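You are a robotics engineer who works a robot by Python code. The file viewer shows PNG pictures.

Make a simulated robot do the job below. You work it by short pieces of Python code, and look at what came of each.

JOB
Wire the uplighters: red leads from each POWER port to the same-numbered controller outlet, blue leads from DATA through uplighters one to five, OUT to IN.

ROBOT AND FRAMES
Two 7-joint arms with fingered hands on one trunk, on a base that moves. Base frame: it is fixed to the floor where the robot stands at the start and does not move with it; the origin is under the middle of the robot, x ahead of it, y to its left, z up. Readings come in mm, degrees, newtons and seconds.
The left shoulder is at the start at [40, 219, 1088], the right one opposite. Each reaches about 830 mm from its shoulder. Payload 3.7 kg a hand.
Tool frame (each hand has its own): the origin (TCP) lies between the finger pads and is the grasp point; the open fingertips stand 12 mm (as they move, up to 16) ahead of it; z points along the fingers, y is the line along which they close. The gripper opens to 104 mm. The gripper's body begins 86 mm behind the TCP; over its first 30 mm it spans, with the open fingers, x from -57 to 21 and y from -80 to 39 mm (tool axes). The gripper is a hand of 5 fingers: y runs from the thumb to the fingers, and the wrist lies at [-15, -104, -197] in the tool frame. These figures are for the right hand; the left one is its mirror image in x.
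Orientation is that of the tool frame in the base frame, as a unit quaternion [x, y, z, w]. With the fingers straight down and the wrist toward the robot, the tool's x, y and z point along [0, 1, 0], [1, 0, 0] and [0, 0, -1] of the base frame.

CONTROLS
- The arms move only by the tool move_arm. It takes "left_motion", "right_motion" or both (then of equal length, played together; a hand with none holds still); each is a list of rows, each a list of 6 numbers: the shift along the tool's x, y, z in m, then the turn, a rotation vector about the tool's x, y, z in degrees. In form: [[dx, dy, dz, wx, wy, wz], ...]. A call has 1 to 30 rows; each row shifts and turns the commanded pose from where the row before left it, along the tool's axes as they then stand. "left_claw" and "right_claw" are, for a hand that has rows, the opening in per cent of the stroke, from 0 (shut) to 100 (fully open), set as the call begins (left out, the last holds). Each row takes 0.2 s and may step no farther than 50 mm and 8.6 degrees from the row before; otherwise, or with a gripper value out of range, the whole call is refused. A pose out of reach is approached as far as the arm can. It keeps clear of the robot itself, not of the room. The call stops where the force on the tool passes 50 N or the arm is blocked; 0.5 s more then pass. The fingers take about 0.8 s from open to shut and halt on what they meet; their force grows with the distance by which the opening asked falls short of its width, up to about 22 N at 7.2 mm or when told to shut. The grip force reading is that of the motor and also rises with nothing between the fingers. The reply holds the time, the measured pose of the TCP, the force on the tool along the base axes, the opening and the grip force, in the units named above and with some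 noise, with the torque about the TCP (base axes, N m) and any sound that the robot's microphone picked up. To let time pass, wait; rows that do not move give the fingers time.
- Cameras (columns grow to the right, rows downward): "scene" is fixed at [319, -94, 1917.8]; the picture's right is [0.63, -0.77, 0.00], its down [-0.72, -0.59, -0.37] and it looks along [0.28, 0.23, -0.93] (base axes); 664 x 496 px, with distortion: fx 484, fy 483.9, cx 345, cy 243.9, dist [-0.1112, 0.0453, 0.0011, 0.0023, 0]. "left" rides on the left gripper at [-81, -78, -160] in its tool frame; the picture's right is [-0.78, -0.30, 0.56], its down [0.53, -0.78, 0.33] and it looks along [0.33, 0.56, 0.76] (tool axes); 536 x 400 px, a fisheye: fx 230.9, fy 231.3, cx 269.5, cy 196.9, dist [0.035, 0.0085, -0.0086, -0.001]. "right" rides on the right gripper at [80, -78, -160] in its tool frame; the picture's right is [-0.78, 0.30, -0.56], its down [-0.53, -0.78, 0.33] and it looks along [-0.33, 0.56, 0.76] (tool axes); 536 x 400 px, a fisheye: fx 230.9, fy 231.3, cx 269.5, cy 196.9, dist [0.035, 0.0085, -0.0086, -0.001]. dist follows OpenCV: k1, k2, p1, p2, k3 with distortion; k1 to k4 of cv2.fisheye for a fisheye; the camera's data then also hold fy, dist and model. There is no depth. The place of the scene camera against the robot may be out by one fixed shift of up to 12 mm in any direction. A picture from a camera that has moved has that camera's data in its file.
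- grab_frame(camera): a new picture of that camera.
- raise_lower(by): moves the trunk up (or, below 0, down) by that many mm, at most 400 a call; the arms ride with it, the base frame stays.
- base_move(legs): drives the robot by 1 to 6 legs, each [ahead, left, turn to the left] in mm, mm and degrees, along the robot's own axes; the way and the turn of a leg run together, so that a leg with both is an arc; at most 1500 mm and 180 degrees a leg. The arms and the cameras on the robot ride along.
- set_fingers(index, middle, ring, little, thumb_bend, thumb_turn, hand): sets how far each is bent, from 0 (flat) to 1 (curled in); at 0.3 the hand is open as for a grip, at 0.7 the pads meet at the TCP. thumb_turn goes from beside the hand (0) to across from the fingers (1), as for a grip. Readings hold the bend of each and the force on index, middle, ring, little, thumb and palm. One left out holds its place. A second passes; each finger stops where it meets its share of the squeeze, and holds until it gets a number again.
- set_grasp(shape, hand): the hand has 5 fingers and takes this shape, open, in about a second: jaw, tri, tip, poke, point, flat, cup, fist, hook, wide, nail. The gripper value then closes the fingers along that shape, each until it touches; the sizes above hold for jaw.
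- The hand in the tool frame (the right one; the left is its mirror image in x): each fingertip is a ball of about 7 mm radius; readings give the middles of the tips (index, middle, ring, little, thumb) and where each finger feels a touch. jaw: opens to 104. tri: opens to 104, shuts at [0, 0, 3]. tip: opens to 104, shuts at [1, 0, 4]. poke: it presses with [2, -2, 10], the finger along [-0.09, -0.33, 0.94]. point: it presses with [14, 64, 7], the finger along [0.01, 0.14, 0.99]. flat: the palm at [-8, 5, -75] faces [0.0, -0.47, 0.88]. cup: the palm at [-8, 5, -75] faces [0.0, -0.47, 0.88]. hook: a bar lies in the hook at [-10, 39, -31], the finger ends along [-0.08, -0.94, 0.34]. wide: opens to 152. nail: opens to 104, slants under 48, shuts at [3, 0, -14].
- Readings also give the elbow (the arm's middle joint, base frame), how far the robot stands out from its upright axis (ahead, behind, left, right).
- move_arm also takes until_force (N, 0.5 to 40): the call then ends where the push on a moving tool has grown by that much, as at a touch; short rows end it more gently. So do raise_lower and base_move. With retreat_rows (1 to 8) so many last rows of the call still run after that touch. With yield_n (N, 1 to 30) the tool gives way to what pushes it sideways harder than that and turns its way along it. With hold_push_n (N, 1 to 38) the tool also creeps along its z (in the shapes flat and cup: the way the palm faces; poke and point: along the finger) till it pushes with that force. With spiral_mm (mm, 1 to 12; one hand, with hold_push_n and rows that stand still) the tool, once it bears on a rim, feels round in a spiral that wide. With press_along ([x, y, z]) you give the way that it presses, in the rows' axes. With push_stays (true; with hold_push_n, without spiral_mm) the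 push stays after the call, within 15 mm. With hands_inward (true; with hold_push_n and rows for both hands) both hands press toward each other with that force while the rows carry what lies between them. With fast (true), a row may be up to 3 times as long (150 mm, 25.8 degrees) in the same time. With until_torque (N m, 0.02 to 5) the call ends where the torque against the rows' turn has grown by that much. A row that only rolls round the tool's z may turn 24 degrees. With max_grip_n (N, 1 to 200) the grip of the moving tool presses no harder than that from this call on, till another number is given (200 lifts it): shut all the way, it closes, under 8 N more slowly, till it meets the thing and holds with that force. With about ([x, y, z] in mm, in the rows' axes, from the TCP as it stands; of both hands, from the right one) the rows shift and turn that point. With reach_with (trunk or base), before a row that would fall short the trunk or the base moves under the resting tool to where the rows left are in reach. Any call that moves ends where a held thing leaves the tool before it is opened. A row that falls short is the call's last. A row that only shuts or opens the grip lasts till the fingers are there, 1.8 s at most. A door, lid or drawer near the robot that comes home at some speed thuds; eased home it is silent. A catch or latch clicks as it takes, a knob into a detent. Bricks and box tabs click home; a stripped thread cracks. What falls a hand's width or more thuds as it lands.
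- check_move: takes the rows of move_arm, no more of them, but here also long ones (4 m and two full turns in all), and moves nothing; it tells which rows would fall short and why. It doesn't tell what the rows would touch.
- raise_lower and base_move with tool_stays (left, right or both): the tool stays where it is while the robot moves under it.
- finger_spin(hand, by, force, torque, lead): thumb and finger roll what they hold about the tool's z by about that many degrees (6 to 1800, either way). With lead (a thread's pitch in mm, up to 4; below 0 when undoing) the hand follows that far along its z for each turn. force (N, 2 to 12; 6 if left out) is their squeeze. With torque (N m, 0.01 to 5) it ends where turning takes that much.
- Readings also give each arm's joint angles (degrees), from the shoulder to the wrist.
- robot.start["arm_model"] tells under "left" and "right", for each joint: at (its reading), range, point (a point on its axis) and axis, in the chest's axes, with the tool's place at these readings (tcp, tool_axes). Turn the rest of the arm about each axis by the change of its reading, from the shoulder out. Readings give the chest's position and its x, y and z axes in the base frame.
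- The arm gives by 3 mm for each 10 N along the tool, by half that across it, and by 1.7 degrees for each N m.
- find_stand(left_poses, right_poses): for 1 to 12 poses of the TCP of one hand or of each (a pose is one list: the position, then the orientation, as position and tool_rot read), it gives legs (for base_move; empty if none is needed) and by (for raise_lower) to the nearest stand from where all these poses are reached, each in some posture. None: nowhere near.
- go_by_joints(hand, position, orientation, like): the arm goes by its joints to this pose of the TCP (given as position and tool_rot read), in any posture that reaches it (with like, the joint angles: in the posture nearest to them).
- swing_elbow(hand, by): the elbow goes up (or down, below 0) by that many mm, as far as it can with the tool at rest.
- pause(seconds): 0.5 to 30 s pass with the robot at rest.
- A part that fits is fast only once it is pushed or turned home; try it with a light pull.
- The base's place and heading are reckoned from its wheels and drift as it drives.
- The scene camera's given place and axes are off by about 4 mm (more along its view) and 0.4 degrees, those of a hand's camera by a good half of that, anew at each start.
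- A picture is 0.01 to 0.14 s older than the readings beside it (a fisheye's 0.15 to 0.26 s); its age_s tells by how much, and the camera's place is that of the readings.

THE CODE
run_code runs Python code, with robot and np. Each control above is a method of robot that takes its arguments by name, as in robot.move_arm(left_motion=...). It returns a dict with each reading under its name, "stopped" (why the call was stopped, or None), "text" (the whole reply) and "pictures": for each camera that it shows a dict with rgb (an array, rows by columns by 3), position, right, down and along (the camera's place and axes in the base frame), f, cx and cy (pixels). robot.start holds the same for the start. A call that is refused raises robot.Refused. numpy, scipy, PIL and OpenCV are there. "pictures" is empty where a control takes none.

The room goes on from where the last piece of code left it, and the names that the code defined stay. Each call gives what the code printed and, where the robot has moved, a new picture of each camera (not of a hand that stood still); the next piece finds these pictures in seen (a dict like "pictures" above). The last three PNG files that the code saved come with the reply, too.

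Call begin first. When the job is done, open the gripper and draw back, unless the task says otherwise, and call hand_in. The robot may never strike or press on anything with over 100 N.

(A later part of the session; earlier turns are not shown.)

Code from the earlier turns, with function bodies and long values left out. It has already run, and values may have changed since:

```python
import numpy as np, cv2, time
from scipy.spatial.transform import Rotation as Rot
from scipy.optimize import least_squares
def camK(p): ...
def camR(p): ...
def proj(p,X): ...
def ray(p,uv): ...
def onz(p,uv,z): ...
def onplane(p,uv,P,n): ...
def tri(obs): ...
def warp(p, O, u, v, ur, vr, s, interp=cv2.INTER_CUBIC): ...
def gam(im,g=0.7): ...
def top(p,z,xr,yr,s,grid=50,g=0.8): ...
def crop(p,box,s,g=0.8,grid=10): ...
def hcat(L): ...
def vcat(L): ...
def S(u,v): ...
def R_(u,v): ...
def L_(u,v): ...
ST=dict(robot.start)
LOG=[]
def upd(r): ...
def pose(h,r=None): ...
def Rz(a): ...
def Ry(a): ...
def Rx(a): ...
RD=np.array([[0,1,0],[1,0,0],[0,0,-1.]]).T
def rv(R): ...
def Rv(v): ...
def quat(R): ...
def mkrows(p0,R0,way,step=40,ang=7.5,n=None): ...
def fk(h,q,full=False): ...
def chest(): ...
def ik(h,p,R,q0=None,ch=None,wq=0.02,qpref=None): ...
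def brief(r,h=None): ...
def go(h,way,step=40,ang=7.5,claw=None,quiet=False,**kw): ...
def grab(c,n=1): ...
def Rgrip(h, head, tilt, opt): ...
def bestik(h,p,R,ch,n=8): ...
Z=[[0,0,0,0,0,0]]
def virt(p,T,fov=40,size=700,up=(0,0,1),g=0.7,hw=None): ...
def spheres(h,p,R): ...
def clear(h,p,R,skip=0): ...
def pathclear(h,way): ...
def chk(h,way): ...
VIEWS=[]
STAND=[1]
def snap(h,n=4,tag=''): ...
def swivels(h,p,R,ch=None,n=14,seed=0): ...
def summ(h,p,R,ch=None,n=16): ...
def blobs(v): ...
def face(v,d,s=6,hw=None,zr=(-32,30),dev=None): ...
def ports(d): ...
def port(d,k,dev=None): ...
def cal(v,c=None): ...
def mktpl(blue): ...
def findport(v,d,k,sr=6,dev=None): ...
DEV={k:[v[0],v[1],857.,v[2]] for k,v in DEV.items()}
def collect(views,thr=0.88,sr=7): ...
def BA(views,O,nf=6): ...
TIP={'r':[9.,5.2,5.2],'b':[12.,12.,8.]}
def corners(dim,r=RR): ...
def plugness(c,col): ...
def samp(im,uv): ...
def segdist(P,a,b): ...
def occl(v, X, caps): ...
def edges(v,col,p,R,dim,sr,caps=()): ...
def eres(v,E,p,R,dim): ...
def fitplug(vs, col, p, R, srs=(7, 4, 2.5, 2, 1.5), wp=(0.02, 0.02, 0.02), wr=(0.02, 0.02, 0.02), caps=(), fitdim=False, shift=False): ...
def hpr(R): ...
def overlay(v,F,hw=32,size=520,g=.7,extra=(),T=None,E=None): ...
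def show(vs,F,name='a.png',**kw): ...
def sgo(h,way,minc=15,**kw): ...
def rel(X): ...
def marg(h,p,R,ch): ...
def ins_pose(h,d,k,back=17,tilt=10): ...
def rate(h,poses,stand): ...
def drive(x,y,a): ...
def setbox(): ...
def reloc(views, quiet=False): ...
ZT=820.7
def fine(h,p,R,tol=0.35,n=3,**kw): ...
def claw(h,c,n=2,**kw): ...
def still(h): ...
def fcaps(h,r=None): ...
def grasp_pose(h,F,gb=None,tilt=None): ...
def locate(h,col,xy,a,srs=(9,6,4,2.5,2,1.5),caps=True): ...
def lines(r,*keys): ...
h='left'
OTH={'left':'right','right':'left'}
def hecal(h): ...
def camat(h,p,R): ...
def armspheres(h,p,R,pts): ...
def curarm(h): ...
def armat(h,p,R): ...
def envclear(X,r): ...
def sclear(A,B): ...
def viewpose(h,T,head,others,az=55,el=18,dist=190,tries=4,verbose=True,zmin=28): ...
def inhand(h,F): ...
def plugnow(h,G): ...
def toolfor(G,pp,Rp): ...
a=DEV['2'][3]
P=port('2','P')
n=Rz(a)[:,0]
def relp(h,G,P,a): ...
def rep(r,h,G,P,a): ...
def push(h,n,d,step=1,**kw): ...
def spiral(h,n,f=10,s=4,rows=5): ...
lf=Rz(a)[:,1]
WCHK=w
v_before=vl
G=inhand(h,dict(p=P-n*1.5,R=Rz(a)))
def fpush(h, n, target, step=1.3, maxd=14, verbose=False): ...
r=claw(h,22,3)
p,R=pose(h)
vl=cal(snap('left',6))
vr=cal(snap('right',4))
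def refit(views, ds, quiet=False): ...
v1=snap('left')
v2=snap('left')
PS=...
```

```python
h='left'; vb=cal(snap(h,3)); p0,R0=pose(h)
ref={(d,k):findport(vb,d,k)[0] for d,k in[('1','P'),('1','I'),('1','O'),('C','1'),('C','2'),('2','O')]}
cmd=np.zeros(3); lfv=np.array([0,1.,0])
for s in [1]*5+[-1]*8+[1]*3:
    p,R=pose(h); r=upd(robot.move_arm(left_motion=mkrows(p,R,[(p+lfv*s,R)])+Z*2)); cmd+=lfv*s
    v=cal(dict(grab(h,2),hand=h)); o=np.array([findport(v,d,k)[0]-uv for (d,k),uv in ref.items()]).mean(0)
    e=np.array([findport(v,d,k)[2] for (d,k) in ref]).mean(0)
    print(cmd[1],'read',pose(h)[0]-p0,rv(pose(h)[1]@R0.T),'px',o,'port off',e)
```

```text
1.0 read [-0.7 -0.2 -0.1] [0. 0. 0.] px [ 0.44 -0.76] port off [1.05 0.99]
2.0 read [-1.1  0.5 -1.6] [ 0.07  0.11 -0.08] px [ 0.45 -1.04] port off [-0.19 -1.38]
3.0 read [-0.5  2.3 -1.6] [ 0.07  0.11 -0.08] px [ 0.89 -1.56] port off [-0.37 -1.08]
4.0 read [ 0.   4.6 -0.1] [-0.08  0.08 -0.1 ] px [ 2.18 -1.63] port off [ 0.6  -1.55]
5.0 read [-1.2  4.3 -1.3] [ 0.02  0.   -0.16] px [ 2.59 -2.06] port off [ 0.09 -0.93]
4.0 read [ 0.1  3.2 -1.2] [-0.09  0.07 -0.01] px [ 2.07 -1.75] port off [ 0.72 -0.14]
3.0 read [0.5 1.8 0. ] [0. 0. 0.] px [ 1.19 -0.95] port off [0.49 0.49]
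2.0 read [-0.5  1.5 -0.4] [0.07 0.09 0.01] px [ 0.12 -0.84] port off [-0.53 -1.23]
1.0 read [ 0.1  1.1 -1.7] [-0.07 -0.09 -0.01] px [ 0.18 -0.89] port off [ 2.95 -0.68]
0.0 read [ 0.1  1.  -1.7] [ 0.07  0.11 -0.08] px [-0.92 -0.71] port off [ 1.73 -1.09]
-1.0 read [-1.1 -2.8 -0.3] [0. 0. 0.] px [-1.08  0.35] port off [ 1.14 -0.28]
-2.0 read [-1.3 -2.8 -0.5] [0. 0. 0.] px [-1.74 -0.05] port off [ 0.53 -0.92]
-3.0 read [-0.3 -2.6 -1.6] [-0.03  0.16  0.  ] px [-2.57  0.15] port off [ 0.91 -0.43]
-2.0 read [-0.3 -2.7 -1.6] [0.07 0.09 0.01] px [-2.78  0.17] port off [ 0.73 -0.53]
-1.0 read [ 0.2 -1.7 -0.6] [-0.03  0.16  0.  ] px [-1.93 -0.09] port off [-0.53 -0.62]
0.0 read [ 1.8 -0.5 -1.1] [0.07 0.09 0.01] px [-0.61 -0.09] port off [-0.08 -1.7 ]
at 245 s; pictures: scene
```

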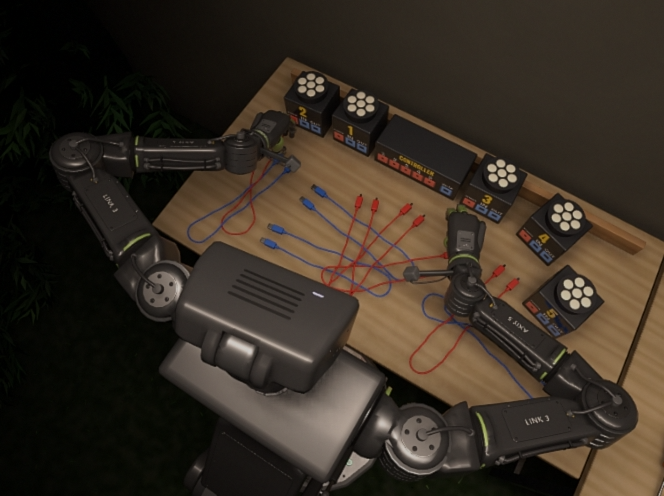

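```python
lib9=r'''
def rpose(h,r=None):
    r=r or ST
    return np.array(r[h+'_position'],float),Rot.from_quat(r[h+'_tool_rot']).as_matrix()
EST={}
def sync(h=None):
    for k in([h] if h else['left','right']): EST[k]=list(rpose(k))+[0.7]
sync()
def pose(h,r=None): return (EST[h][0].copy(),EST[h][1].copy()) if r is None or r is ST else rpose(h,r)
def mv(h,rows,claw=None,**kw):
    a={h+'_motion':rows}
    if claw is not None: a[h+'_claw']=claw
    r=upd(robot.move_arm(**a,**kw)); p,R,var=EST[h]; L=0
    for w in rows:
        p=p+R@np.array(w[:3])*1000; R=R@Rv(w[3:]); L+=np.linalg.norm(w[:3])*1000+3*np.linalg.norm(w[3:])
    pr,Rr=rpose(h)
    for l in r['text'].split('\n'):
        if any(k in l for k in('sound','click','thud','out of reach','heard','microphone')): print('   !!',l)
    if r['stopped'] or 'hold_push_n' in kw or 'yield_n' in kw or np.linalg.norm(pr-p)>4.5 or np.linalg.norm(rv(R.T@Rr))>1.5: sync(h)
    elif L>0:
        var+=(.15+min(L*.003,.6))**2; k=var/(var+.7); EST[h]=[p+k*(pr-p),R@Rv(k*rv(R.T@Rr)),var*(1-k)]
    return r
def go(h,way,step=40,ang=7.5,claw=None,quiet=True,**kw):
    p0,R0=pose(h); rows=mkrows(p0,R0,way,step,ang)
    if not kw: rows=rows+Z
    for i in range(0,len(rows),30):
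        r=mv(h,rows[i:i+30],claw,**kw)
        if r['stopped']: break
    p,R=pose(h); e=np.linalg.norm(p-way[-1][0]); ea=np.linalg.norm(rv(R.T@way[-1][1]))
    if not quiet or ((r['stopped'] or e>3 or ea>2) and 'until_force' not in kw): brief(r,h); print('  err %.1f mm %.1f deg'%(e,ea))
    if 'until_force' not in kw and (r['stopped'] or e>12 or ea>8): raise Exception('move failed')
    return r
def fine(h,p,R,tol=.35):
    for i in range(2):
        p0,R0=pose(h)
        if np.linalg.norm(p-p0)<tol and np.linalg.norm(rv(R0.T@R))<.4: break
        go(h,[(p,R)],step=10)
def claw(h,c,n=2,**kw): return mv(h,Z*n,c,**kw)
def push(h,n,d,step=1,tail=0,**kw):
    p,R=pose(h); return mv(h,mkrows(p,R,[(p+np.asarray(n)*d,R)],step)+Z*tail,**kw)
def spiral(h,n,f=10,s=4,rows=5):
    p,R=pose(h); return mv(h,Z*rows,hold_push_n=f,spiral_mm=s,press_along=(R.T@n).tolist())
def snap(h,n=4,tag=''):
    p=grab(h,n); pr,Rr=rpose(h); pe,Re=pose(h); p['position']=p['position']+pe-pr
    p['hand']=h; p['tcp']=pose(h); p['stand']=STAND[0]; p['tag']=tag; p['q']=ST[h+'_joint angles']; VIEWS.append(p); return p
def drive(x,y,a):
    bx,by,ba=ST['robot x, y, heading']; d=Rz(ba).T@[x-bx,y-by,0]; legs=[]
    if np.hypot(*d[:2])>3: legs.append([float(d[0]),float(d[1]),0.])
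    if abs(a-ba)>1: legs.append([0.,0.,float(a-ba)])
    r=upd(robot.base_move(legs=legs)); STAND[0]+=1
    print('base',r['robot x, y, heading'],r['stopped']); upd(robot.pause(seconds=0.5)); sync(); return r
def fpush(h,n,target,step=1.3,maxd=14,verbose=False):
    r=still(h); f=np.array(r[h+'_mean force'])@n; s=1 if f>target else -1; d=0; tr=[round(f,1)]
    while (f-target)*s>0.4 and d<maxd:
        st=float(np.clip(abs(f-target)*0.45,0.5,step*2))
        r=push(h,n,s*st,1.5,tail=3); d+=st
        f=np.array(r[h+'_mean force'])@n; tr.append((round(d,1),round(f,1)))
    if verbose: print('  ',str(tr).replace('np.float64',''))
    return r,d,f
def lookpose(h,xy,a,back=50,up=45,tilt=8):
    return np.array([xy[0],xy[1],ZT+up])-Rz(a)[:,0]*back,Rgrip(h,a,tilt,'B')
def hover(h,F,op=25,gb=None,tilt=None,da=0):
    p,R=grasp_pose(h,F,gb,tilt); R=Rz(da)@R; claw(h,op,1); sgo(h,[(p+[0,0,22],R)],minc=3); fine(h,p+[0,0,22],R)
    return locate(h,F['col'],F['p'],hpr(F['R'])[0],srs=(5,4,2.5,2,1.5))
def take(h,F,gb=None,tilt=None,da=0):
    p,R=grasp_pose(h,F,gb,tilt); R=Rz(da)@R
    go(h,[(p+[0,0,5],R)],step=10); fine(h,p+[0,0,5],R)
    r=go(h,[(p+[0,0,-3],R)],step=1,until_force=1.2); print('touch z',r[h+'_position'][2],'aim',p[2].round(1),r[h+'_finger forces'])
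    r=claw(h,0,5); print('grip w',r[h+'_gripper_width'],r[h+'_finger forces'],r[h+'_touch'])
    v=cal(snap(h,4)); p1=F['p']+Rz(hpr(F['R'])[0])[:,0]*(-16)+Rz(hpr(F['R'])[0]+da)[:,0]*16
    pp,Rr=pose(h); p1[2]=(pp+Rr@[0,0,6])[2]
    F2=fitplug([v],F['col'],p1,Rz(da)@F['R'],caps=fcaps(h),srs=(4,2.5,2,1.5),wp=(.02,.02,3),wr=(.5,.5,.05)); F2['v']=v
    G=inhand(h,F2); print('held',G[0],hpr(F2['R']),F2['n'],F2['rms'])
    return F2,G
'''
open('lib9.py','w').write(lib9); exec(lib9)
sgo('left',[([720,430,1020],Rz(20)@Ry(-15)@RD)]); sgo('right',[([770,-20,1020],Rz(30)@Ry(-25)@RD)])
drive(315,-140,15)
reloc([snap('left'),snap('right')])
```

```text
base [314.6, -141.6, 15.1] None
reloc 16 [ 0.12 -2.79  0.35  0.38] 0.21
reloc 17 [ 0.03 -0.02 -0.03  0.  ] 0.21
reloc 17 [ 0.    0.   -0.01 -0.  ] 0.21
at 250 s; pictures: scene, right, left
```

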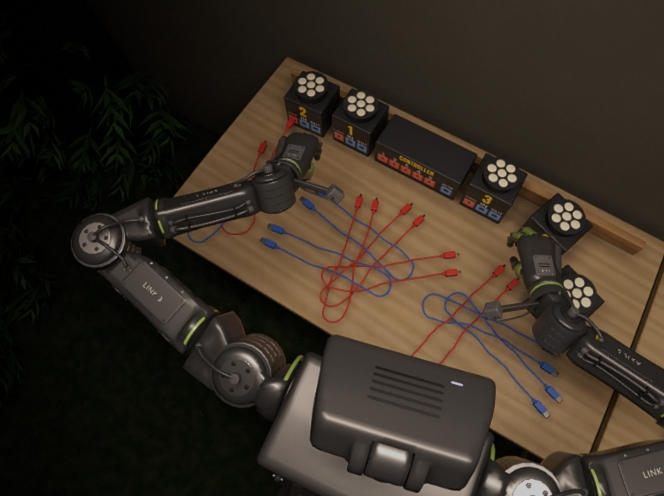

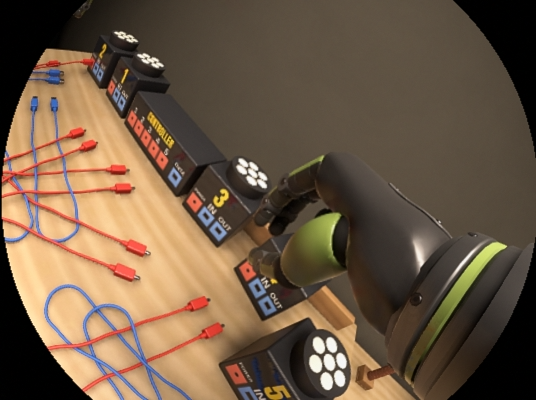

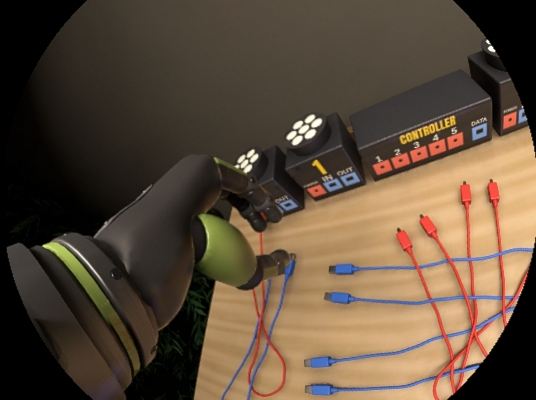

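```python
h='left'
sgo(h,[lookpose(h,(768,227),20)])
F=locate(h,'r',(768,226),25); Fa=F
F=hover(h,F); hcat([overlay(Fa['v'],Fa,E=Fa['Es'][0]),overlay(F['v'],F,E=F['Es'][0])]).save('a.png'); brief(ST,h)
```

```text
plug [769.38 228.4  826.81] 23.7 [(52, 58)] 0.36
plug [769.88 226.87 826.8 ] 22.4 [(40, 60)] 0.16
left p [754.7, 221.4, 854.7] F [0.3, -0.4, 0.5] w 25.2 ff [0.0, 0.1, 0.1, 0.1, 0.1, 0.0] q [83, 29, -99, 84, 65, -109, 155]
at 255 s; pictures: scene, left, a.png
```

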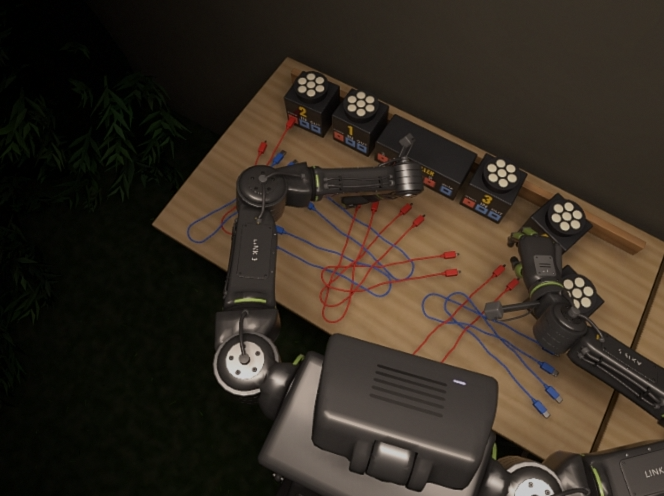

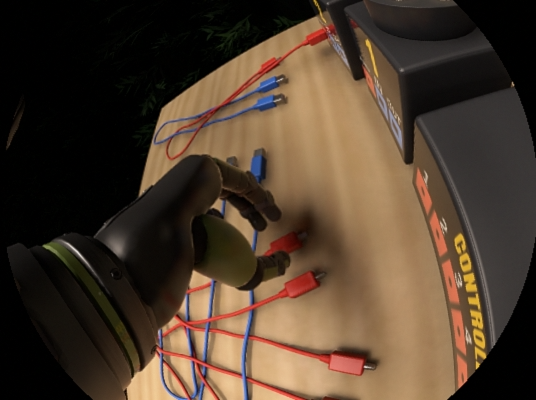

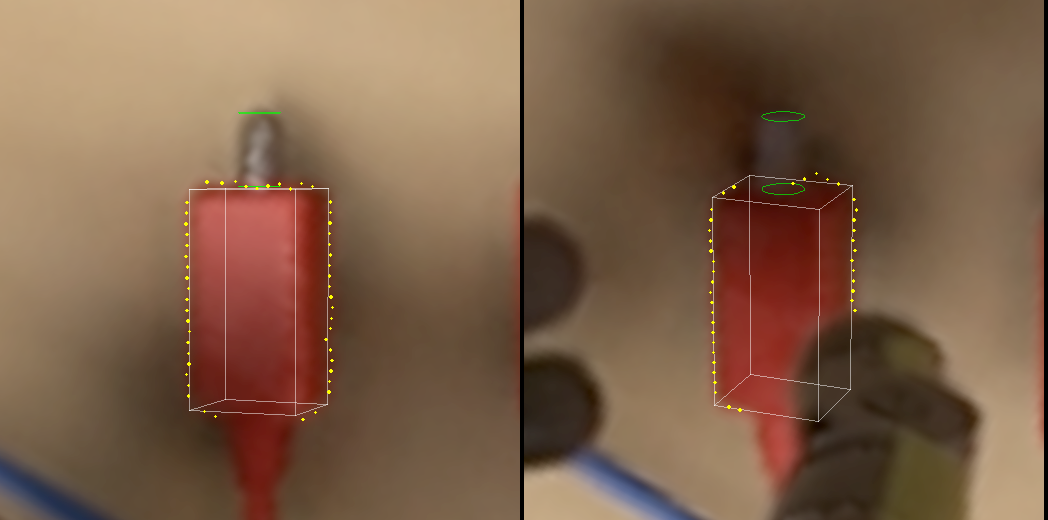

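```python
F['R']=Rz(23.2)
F2,G=take(h,F)
p,R=pose(h); go(h,[(p+[0,0,38],R)],step=10)
d,k='1','P'; a=DEV[d][3]; P=port(d,k); n=Rz(a)[:,0]; lf=Rz(a)[:,1]
sgo(h,[toolfor(G,P-n*105+[0,0,5],Rz(a))],minc=5,step=20); still(h)
vl=cal(snap(h,5)); pp,Rp=plugnow(h,G)
F3=fitplug([vl],'r',pp,Rp,caps=fcaps(h),srs=(3,2,1.5),wp=(.02,.02,3),wr=(.5,.5,.05)); print(Rz(a).T@(F3['p']-pp),hpr(F3['R']),hpr(Rp),F3['n'],F3['rms'])
print([(kk,np.round(findport(vl,d,kk)[2],1)) for kk in ports(d) if findport(vl,d,kk)])
hcat([overlay(F2['v'],F2,E=F2['Es'][0]),overlay(vl,F3,E=F3['Es'][0])]).save('a.png')
vp=viewpose('right',P-n*15,a,[curarm('left'),armat('left',*toolfor(G,P,Rz(a)))],az=25,el=18)
print(chk('right',[([760,50,950],vp[1]),vp]))
```

```text
touch z 833.8 aim 832.7 [0.1, 0.4, 0.0, 0.0, 0.0, 0.1]
grip w 8.1 [10.0, 10.3, 0.0, 0.1, 20.2, 0.0] [[-8.0, 6.1, 3.5], [8.6, 6.8, 3.8], None, None, [0.4, -7.1, 2.9]]
held [-16.48  -1.86   7.52] [21.38 -0.04 -0.16] [(26, 66)] 0.35
[ 0.05  0.78 -0.  ] [12.73  0.02  0.2 ] [8.96 0.   0.03] [(37, 67)] 0.36
[]
view [840.05 161.32 869.83] {'J': 16, 'D': 243, 'az': 31, 'el': 19, 'uv': array([105.,  75.]), 'ec': 28, 'sc': 42, 'ws': 555, 'x': array([ 20.,  35., -13.])}
every row is in reach
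right fingertips at the last pose, as now bent (base frame): [[853.0, 174.0, 874.0], [857.0, 157.0, 878.0], [807.0, 137.0, 916.0], [805.0, 126.0, 922.0], [830.0, 157.0, 858.0]]
at 269 s; pictures: scene, left, a.png
```

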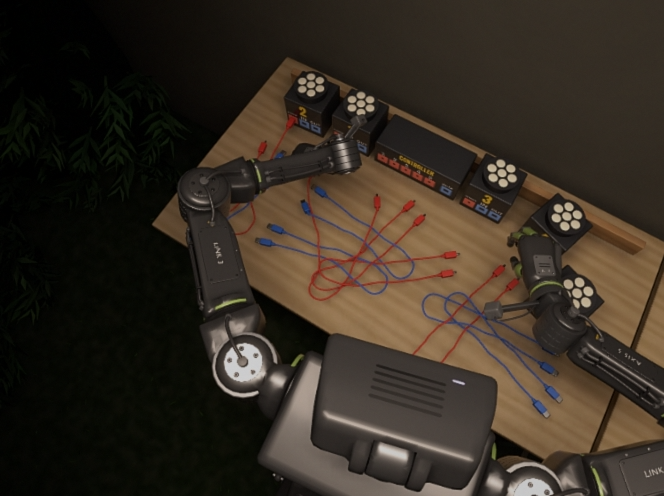

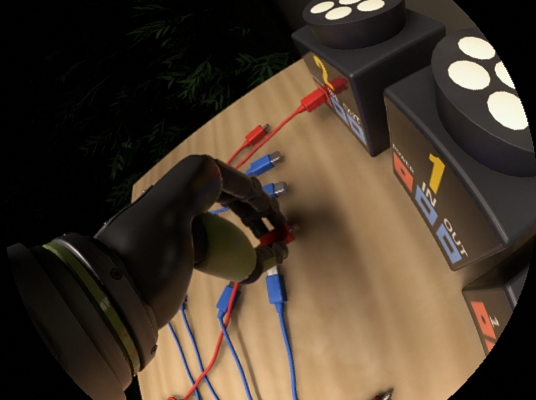

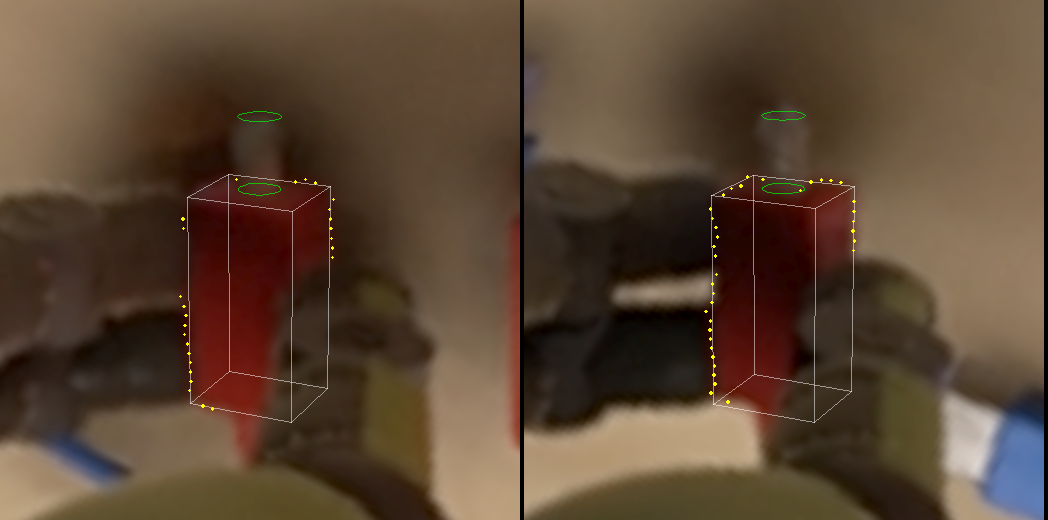

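```python
lib10=r'''
def viewcorr(v,d,sr=8,thr=.85,ks=None):
    # shift the camera across its line of sight so that this device's free ports fall where the model has them
    O=[]
    for k in ks or ports(d):
        f=findport(v,d,k,sr)
        if f and f[1]>thr: O.append((k,f[0],f[1]))
    if not O: print('no port seen'); return v
    def f(x):
        w=dict(v); w['position']=v['position']+x
        return np.concatenate([proj(w,port(d,k))-uv for k,uv,s in O]+[x*.15])
    s=least_squares(f,np.zeros(3)); w=dict(v); w['position']=v['position']+s.x
    print('  cam shift',s.x,[(k,round(float(c),2)) for k,uv,c in O],'res',np.abs(s.fun[:-3]).max().round(2)); return w
def relmeas(h,G,col,d,k,own=True,name='a.png'):
    a=DEV[d][3]; P=port(d,k); pp,Rp=plugnow(h,G); L=[]
    if own:
        vl=cal(snap(h,8)); F=fitplug([vl],col,pp,Rp,caps=fcaps(h),srs=(3,2,1.5),wp=(.05,.05,3),wr=(.5,.5,.15))
        print('own: d',Rz(a).T@(F['p']-pp),'hpr',hpr(F['R'])-[a,0,0],F['n'],F['rms']); L.append(overlay(vl,F,E=F['Es'][0])); pp,Rp=F['p'],F['R']; G=inhand(h,F)
    vr=viewcorr(cal(snap(OTH[h],6)),d)
    F=fitplug([vr],col,pp,Rp,caps=fcaps(h),srs=(4,3,2,1.5),wp=(3,.02,.02),wr=(.1,.12,1))
    off=Rz(a).T@(F['p']-pp); print('viewer: d',off,'hpr',hpr(F['R'])-[a,0,0],F['n'],F['rms'],'rel',Rz(a).T@(F['p']-P))
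    sq=[P+Rz(a)@[0,y,z] for y,z in((14,12),(-14,12),(-14,-16),(14,-16),(14,12))]
    L.append(overlay(vr,F,E=F['Es'][0],extra=[sq],hw=36)); hcat(L).save(name)
    return F,G
'''
open('lib10.py','w').write(lib10); exec(lib10)
print([(kk,np.round(findport(vl,d,kk,16)[2],1)) for kk in ports(d) if findport(vl,d,kk,16)])
G=inhand(h,F3)
sgo('right',[([760,50,950],vp[1]),(vp[0]+[-20,-10,20],vp[1]),vp],step=30)
w=toolfor(G,P-n*48,Rz(a)); go(h,[w],step=15); fine(h,*w)
Fv,G=relmeas(h,G,'r',d,k)
```

```text
[('P', array([  4.1, -10.3])), ('I', array([ 2.1, -8.9])), ('O', array([ 0.4, -7.8]))]
own: d [-1.05 -1.68 -0.01] hpr [-0.46 -0.04  0.06] [(33, 66)] 0.29
  cam shift [-0.85 -0.41  0.42] [('I', 0.98), ('O', 0.98)] res 0.13
viewer: d [-0.02  1.55  0.31] hpr [-0.51  3.34  3.12] [(30, 69)] 0.2 rel [-49.03   0.18   0.07]
at 282 s; pictures: scene, right, left, a.png
```

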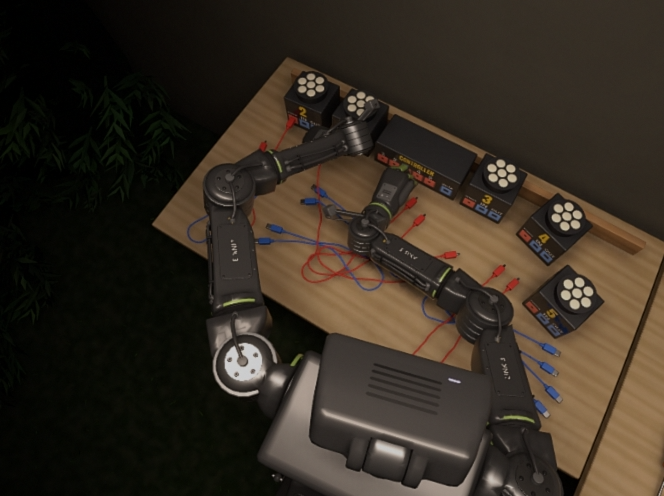

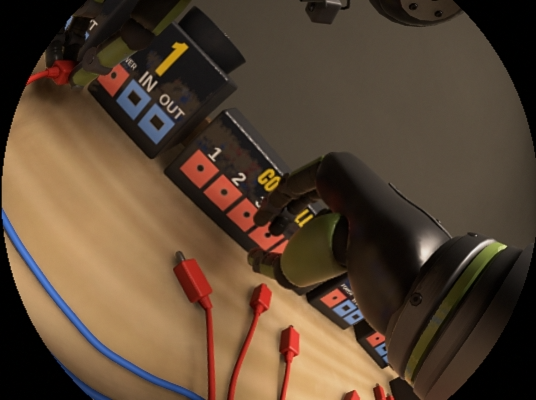

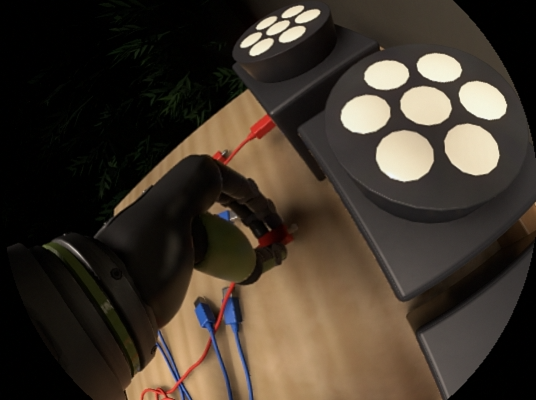

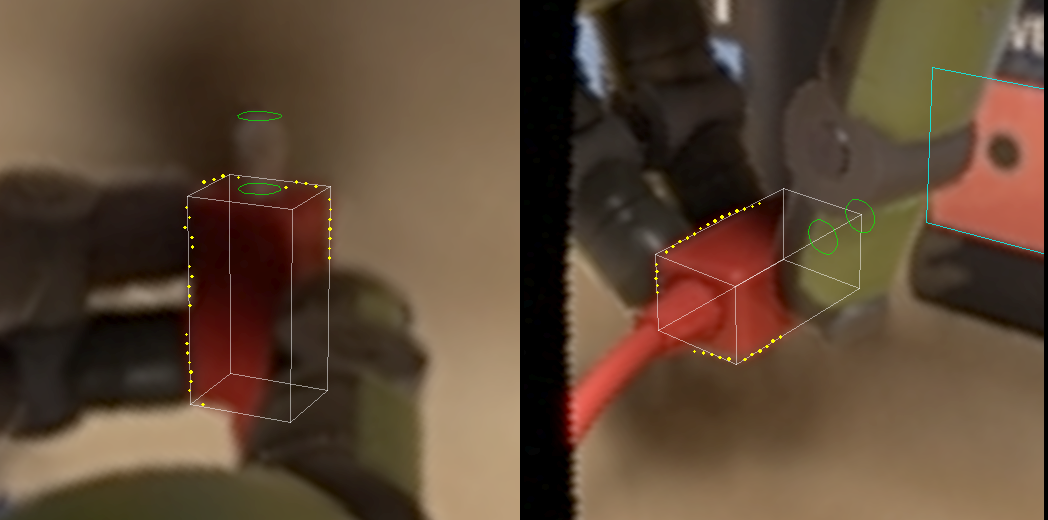

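```python
lib10+=r'''
def ownshift(v,d,sr=16):
    w=viewcorr(v,d,sr,.8); w=viewcorr(w,d,4,.8); return w['position']-v['position']
def relmeas(h,G,col,d,k,sh,own=True,name='a.png',vs=None):
    a=DEV[d][3]; P=port(d,k); pp,Rp=plugnow(h,G); pp=pp+sh
    vl,vr=vs or (cal(snap(h,8)),cal(snap(OTH[h],6)))
    vl=dict(vl); vl['position']=vl['position']+sh; vr=viewcorr(vr,d); caps=[(A+sh,B+sh,r) for A,B,r in fcaps(h)]
    V=[vl,vr] if own else [vr]
    F=fitplug(V,col,pp,Rp,caps=caps,srs=(4,3,2,1.5),wp=(.05,.05,.05) if own else (3,.05,.05),wr=(.15,.1,.1) if own else (.15,.12,1))
    rel=Rz(a).T@(F['p']-P); print('d',Rz(a).T@(F['p']-pp),'hpr',hpr(F['R'])-[a,0,0],F['n'],F['rms'],'REL',rel)
    sq=[P+Rz(a)@[0,y,z] for y,z in((14,12),(-14,12),(-14,-16),(14,-16),(14,12))]
    hcat([overlay(v,F,E=E,extra=[sq] if v is vr else [],hw=34) for v,E in zip(V,F['Es'])]).save(name)
    return F,inhand(h,F)
'''
open('lib10.py','w').write(lib10); exec(lib10)
sh=ownshift(vl,d); print(sh)
Fv,G=relmeas(h,G,'r',d,k,sh,vs=(cal(VIEWS[-2]),cal(VIEWS[-1]))); print(G)
```

```text
cam shift [-2.33 -0.37 -0.95] [('P', 0.87), ('I', 0.9), ('O', 0.92)] res 0.39
  cam shift [-0.02  0.05 -0.05] [('P', 0.91), ('I', 0.93), ('O', 0.93)] res 0.41
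[-2.35 -0.32 -1.  ]
  cam shift [-0.85 -0.41  0.42] [('I', 0.98), ('O', 0.98)] res 0.13
d [ 0.34 -1.28  3.03] hpr [-2.58  4.32  1.73] [(38, 66), (27, 71)] 0.3 REL [-51.04  -2.6    1.8 ]
(array([-13.77,  -4.09,   5.25]), array([[-1.  , -0.01, -0.02],
       [-0.01,  1.  , -0.03],
       [ 0.02, -0.03, -1.  ]]))
at 282 s; pictures: a.png
```

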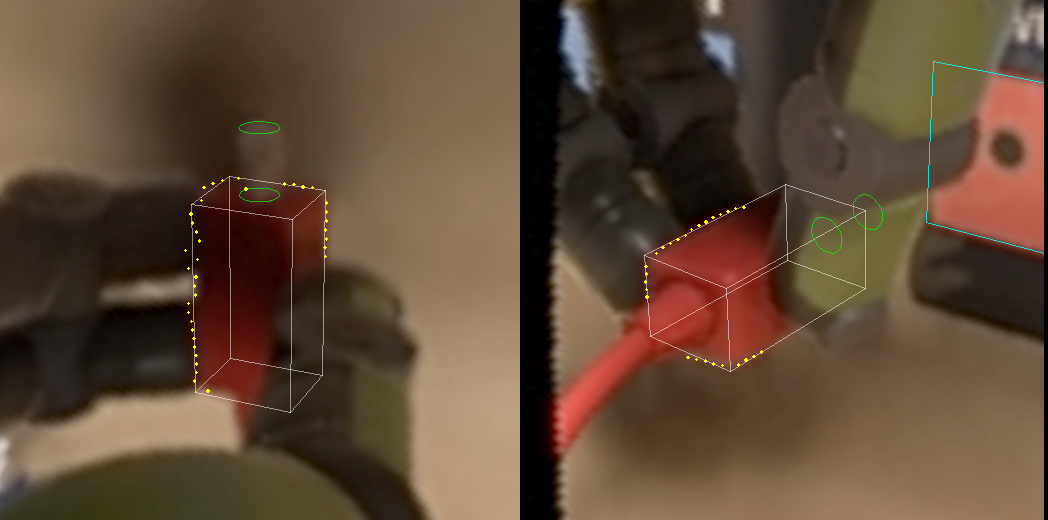

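```python
G=inhand(h,dict(p=Fv['p']+Rz(a)@[0,.5,-.4],R=Rz(a-1.5)@Ry(-2)))
def approach(h,G,d,k):
    a=DEV[d][3]; P=port(d,k); n=Rz(a)[:,0]; tl=TIP['b' if k in 'IOD' else 'r'][0]
    w=toolfor(G,P-n*(tl+5),Rz(a)); go(h,[w],step=12); fine(h,*w)
    r=push(h,n,tl+5,until_force=3); rep(still(h),h,G,P,a); return r
approach(h,G,d,k)
r=spiral(h,n,9,4); rep(r,h,G,P,a); rep(still(h),h,G,P,a); print(r['time'])
vr=viewcorr(cal(snap('right',5)),d); overlay(vr,dict(p=P,R=Rz(a),col='r'),size=700).save('a.png')
```

```text
rel [-5.1  -0.91 -0.07] F [-1.79 -1.44  0.9 ] T [-0.02 -0.02 -0.03] ff [9.6, 9.7, 0.1, 0.0, 21.0, 0.0] | None
rel [-2.5  -2.97  0.66] F [-5.64 -0.75  0.48] T [-0.   -0.02 -0.05] ff [12.5, 10.4, 0.0, 0.1, 22.0, 0.0] | None
   >> the left tool went since the first touch: [3.2, -1.9, 0.6]
rel [-2.5  -2.97  0.66] F [-7.73  0.6   1.5 ] T [ 0.02 -0.    0.02] ff [12.7, 10.5, 0.1, 0.1, 21.9, 0.0] | None
307.5
  cam shift [-1.01 -0.33  0.73] [('I', 0.94), ('O', 0.98)] res 0.15
at 308 s; pictures: scene, left, a.png
```

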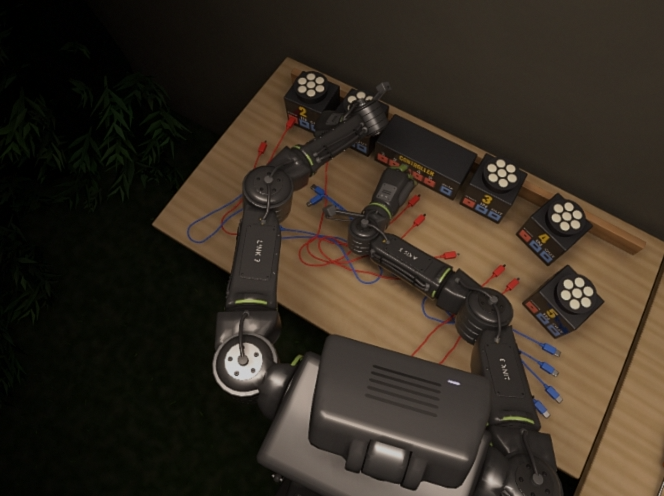

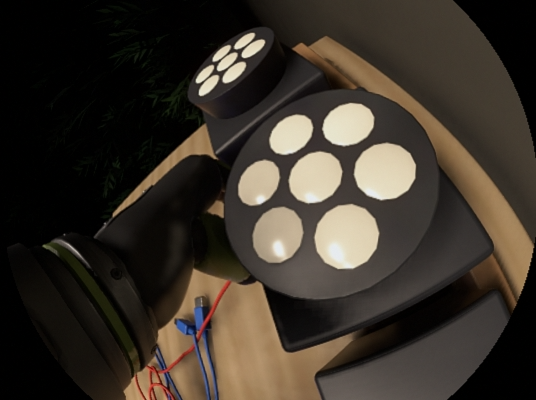

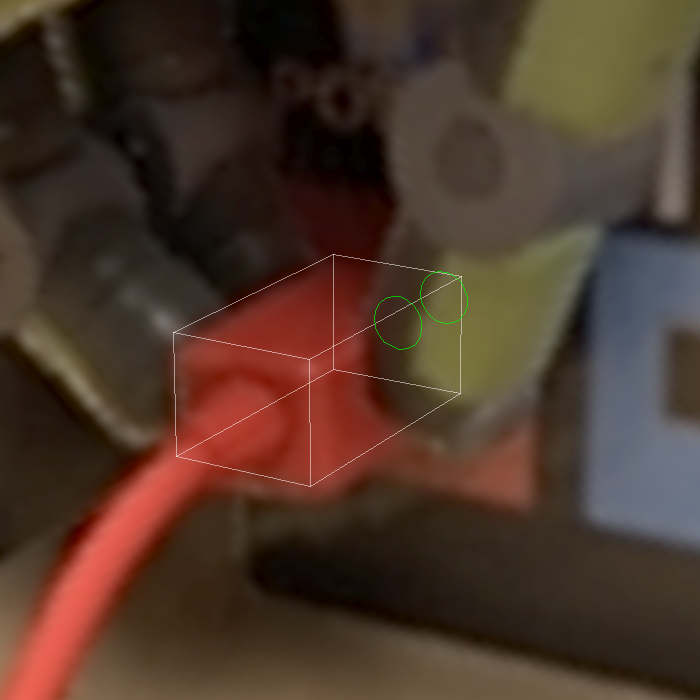

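```python
print(ST['left_touch'],ST['left_fingertips'])
r,dd,f=fpush(h,n,-11,maxd=3,verbose=True); rep(r,h,G,P,a); print(ST['left_touch'],ST['left_fingertips'])
vr=viewcorr(cal(snap('right',5)),d); overlay(vr,dict(p=P,R=Rz(a),col='r'),size=700).save('a.png')
```

```text
[[-9.3, 7.4, 3.5], [7.2, 5.8, 3.1], None, None, [-1.4, -8.3, 3.2]] [[-8.9, 10.3, 3.8], [7.0, 11.9, 4.2], [24.8, -5.5, -65.4], [36.6, -5.8, -69.9], [-2.2, -13.1, 2.5]]
   [(-8.2), (1.3, (-10.6))]
rel [-1.2  -3.23  0.31] F [-10.65   1.06   1.49] T [-0.01 -0.11 -0.03] ff [13.2, 10.6, 0.1, 0.0, 22.7, 0.0] | None
[[-8.9, 6.7, 4.1], [7.1, 6.2, 3.7], None, None, [-0.7, -8.3, 2.8]] [[-8.9, 10.3, 3.8], [7.0, 11.9, 4.2], [24.8, -5.5, -65.4], [36.6, -5.8, -69.9], [-1.0, -12.7, 1.8]]
  cam shift [-1.05 -0.37  0.86] [('I', 0.94), ('O', 0.98)] res 0.16
at 309 s; pictures: scene, a.png
```

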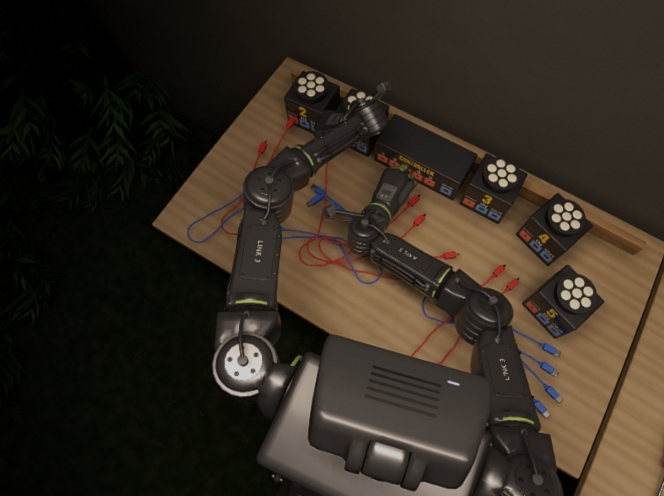

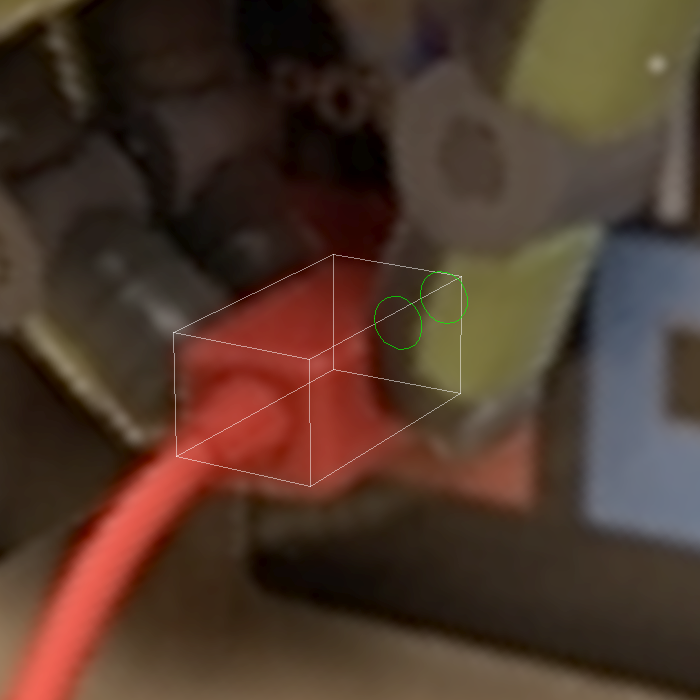

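```python
def regrip(h,a,tilt=12,back=1.0,up=0,op=21):
    n=Rz(a)[:,0]; fpush(h,n,-0.5); claw(h,op,3); p,R=pose(h); R2=Rgrip(h,a,tilt,'B'); c=p+R@[0,0,3]-n*back+[0,0,up]
    go(h,[(c-R2@[0,0,3],R2)],step=3,ang=3); r=claw(h,0,5); print('regrip',r[h+'_finger forces'],r[h+'_touch'],Rz(a).T@r[h+'_mean force'])
regrip(h,a,back=0.5,up=-1)
r,dd,f=fpush(h,n,-11,maxd=9,verbose=True); rep(r,h,G,P,a); print(ST['left_touch'])
vr=viewcorr(cal(snap('right',5)),d); overlay(vr,dict(p=P,R=Rz(a),col='r'),size=700).save('a.png')
```

```text
regrip [11.1, 10.0, 0.1, 0.0, 20.1, 0.0] [[-8.9, 8.6, 3.9], [8.3, 8.6, 3.3], None, None, [0.0, -5.5, 2.8]] [-0.14  0.84  0.07]
   !! heard: snap
   [(-0.6), (2.6, (-4.7)), (5.2, (-7.6)), (6.7, (-8.7)), (7.8, (-9.3)), (8.5, (-11.5))]
rel [ 3.39 -3.76  1.15] F [-11.52   0.87   2.86] T [-0.02  0.03  0.03] ff [12.1, 10.1, 0.0, 0.0, 21.2, 0.1] | None
[[-7.6, 8.4, 3.1], [10.5, 8.3, 3.5], None, None, [1.3, -7.1, 3.0]]
  cam shift [-1.   -0.51  0.97] [('I', 0.92), ('O', 0.97)] res 0.17
at 323 s; pictures: scene, left, a.png
```

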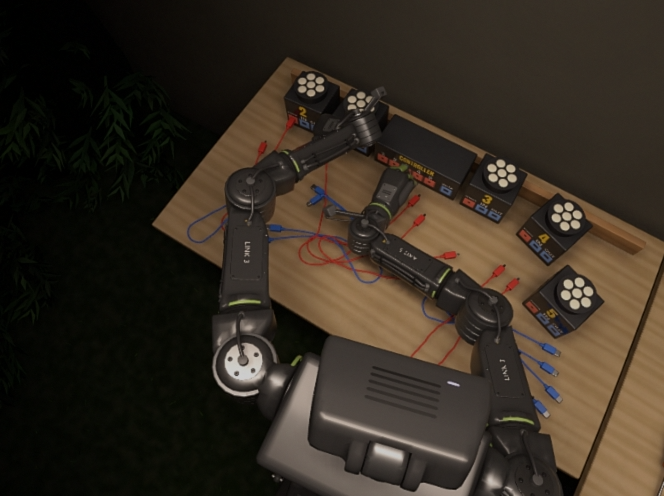

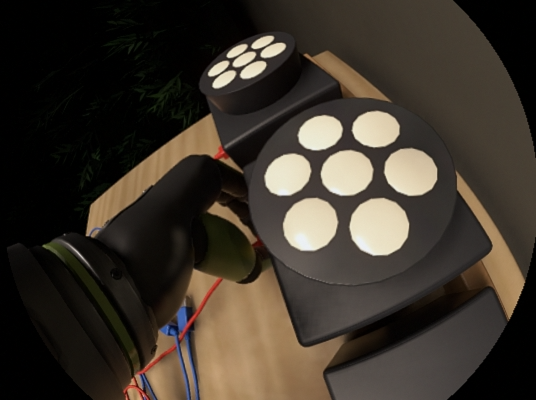

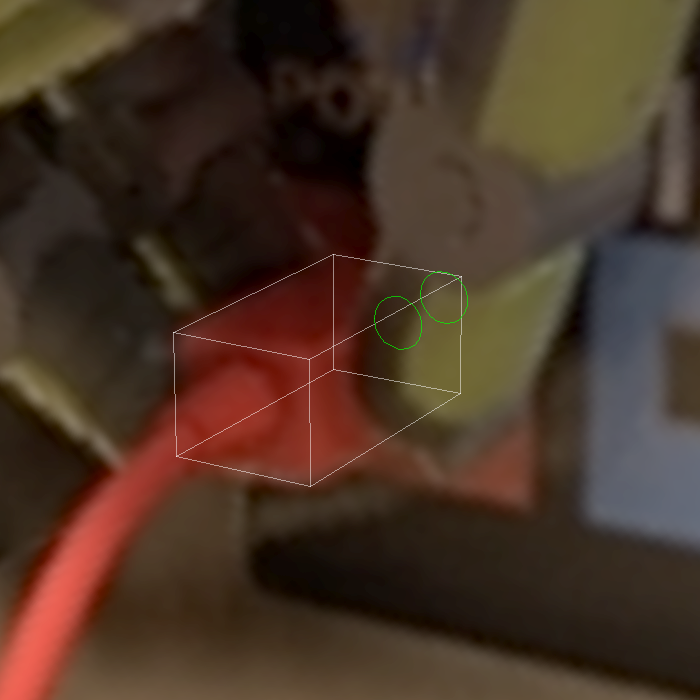

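```python
print([(l['time'],l['heard']) for l in LOG if 'heard' in l])
def release(h,a,op=21,up=30):
    n=Rz(a)[:,0]; fpush(h,n,-1); r=claw(h,op,3); print('open',r[h+'_finger forces'],r[h+'_mean force'])
    p,R=pose(h); r=go(h,[(p+[0,0,up]-n*4,R)],step=5); 
release(h,a)
p,R=pose(h); sgo(h,[(p-n*75+lf*15+[0,0,15],Rgrip(h,a,15,'B'))],minc=0)
vl=cal(snap(h,6)); vr=viewcorr(cal(snap('right',5)),d)
hcat([virt(vl,P-n*8,hw=30,size=600),overlay(vr,dict(p=P,R=Rz(a),col='r'),size=600)]).save('a.png')
```

```text
[(172.4, 'snap'), (320.9, 'snap')]
open [0.0, 0.1, 0.0, 0.0, 0.0, 0.0] [-0.16, 0.66, -0.01]
  cam shift [ 0.21 -1.54  0.16] [('I', 0.98), ('O', 0.98)] res 0.1
at 333 s; pictures: scene, left, a.png
```

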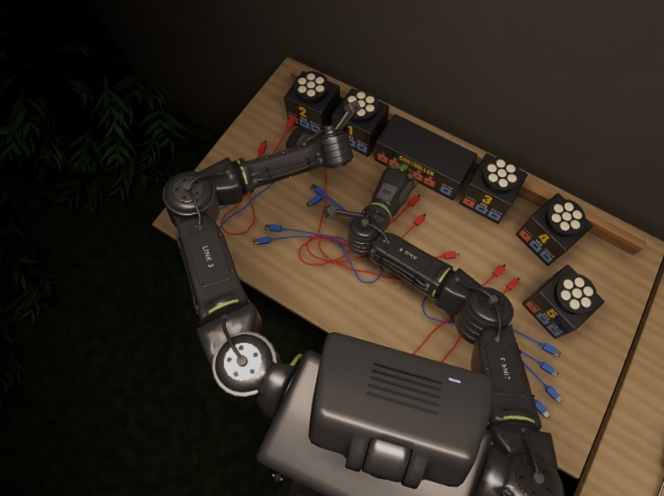

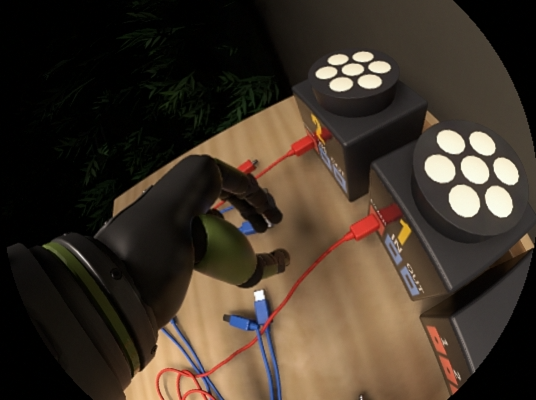

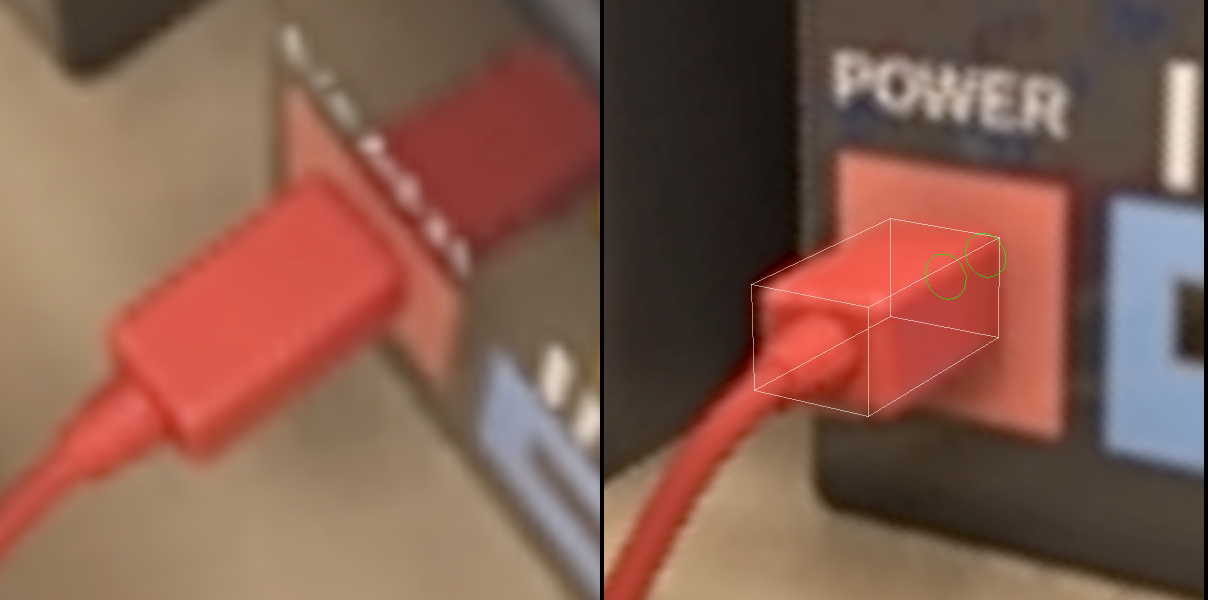

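```python
def scenemap(z=None,xr=(400,980),yr=(-470,640),s=1.45,name='a.png'):
    p=grab('scene',5)
    top(p,z or 826,xr,yr,s).save(name); return p
p,R=pose('right'); sgo('right',[(p+[-30,-60,40],R),([800,-60,980],Rz(30)@Ry(-25)@RD)])
sgo('left',[([740,380,1000],Rz(10)@Ry(-10)@RD)])
ps2=scenemap()
vl=cal(snap('left',4)); vr=cal(snap('right',4))
hcat([top(vl,826,(500,900),(0,500),1.8),top(vr,826,(500,900),(-150,300),1.8)]).save('b.png')
```

```text
at 339 s; pictures: scene, right, left, a.png, b.png
```

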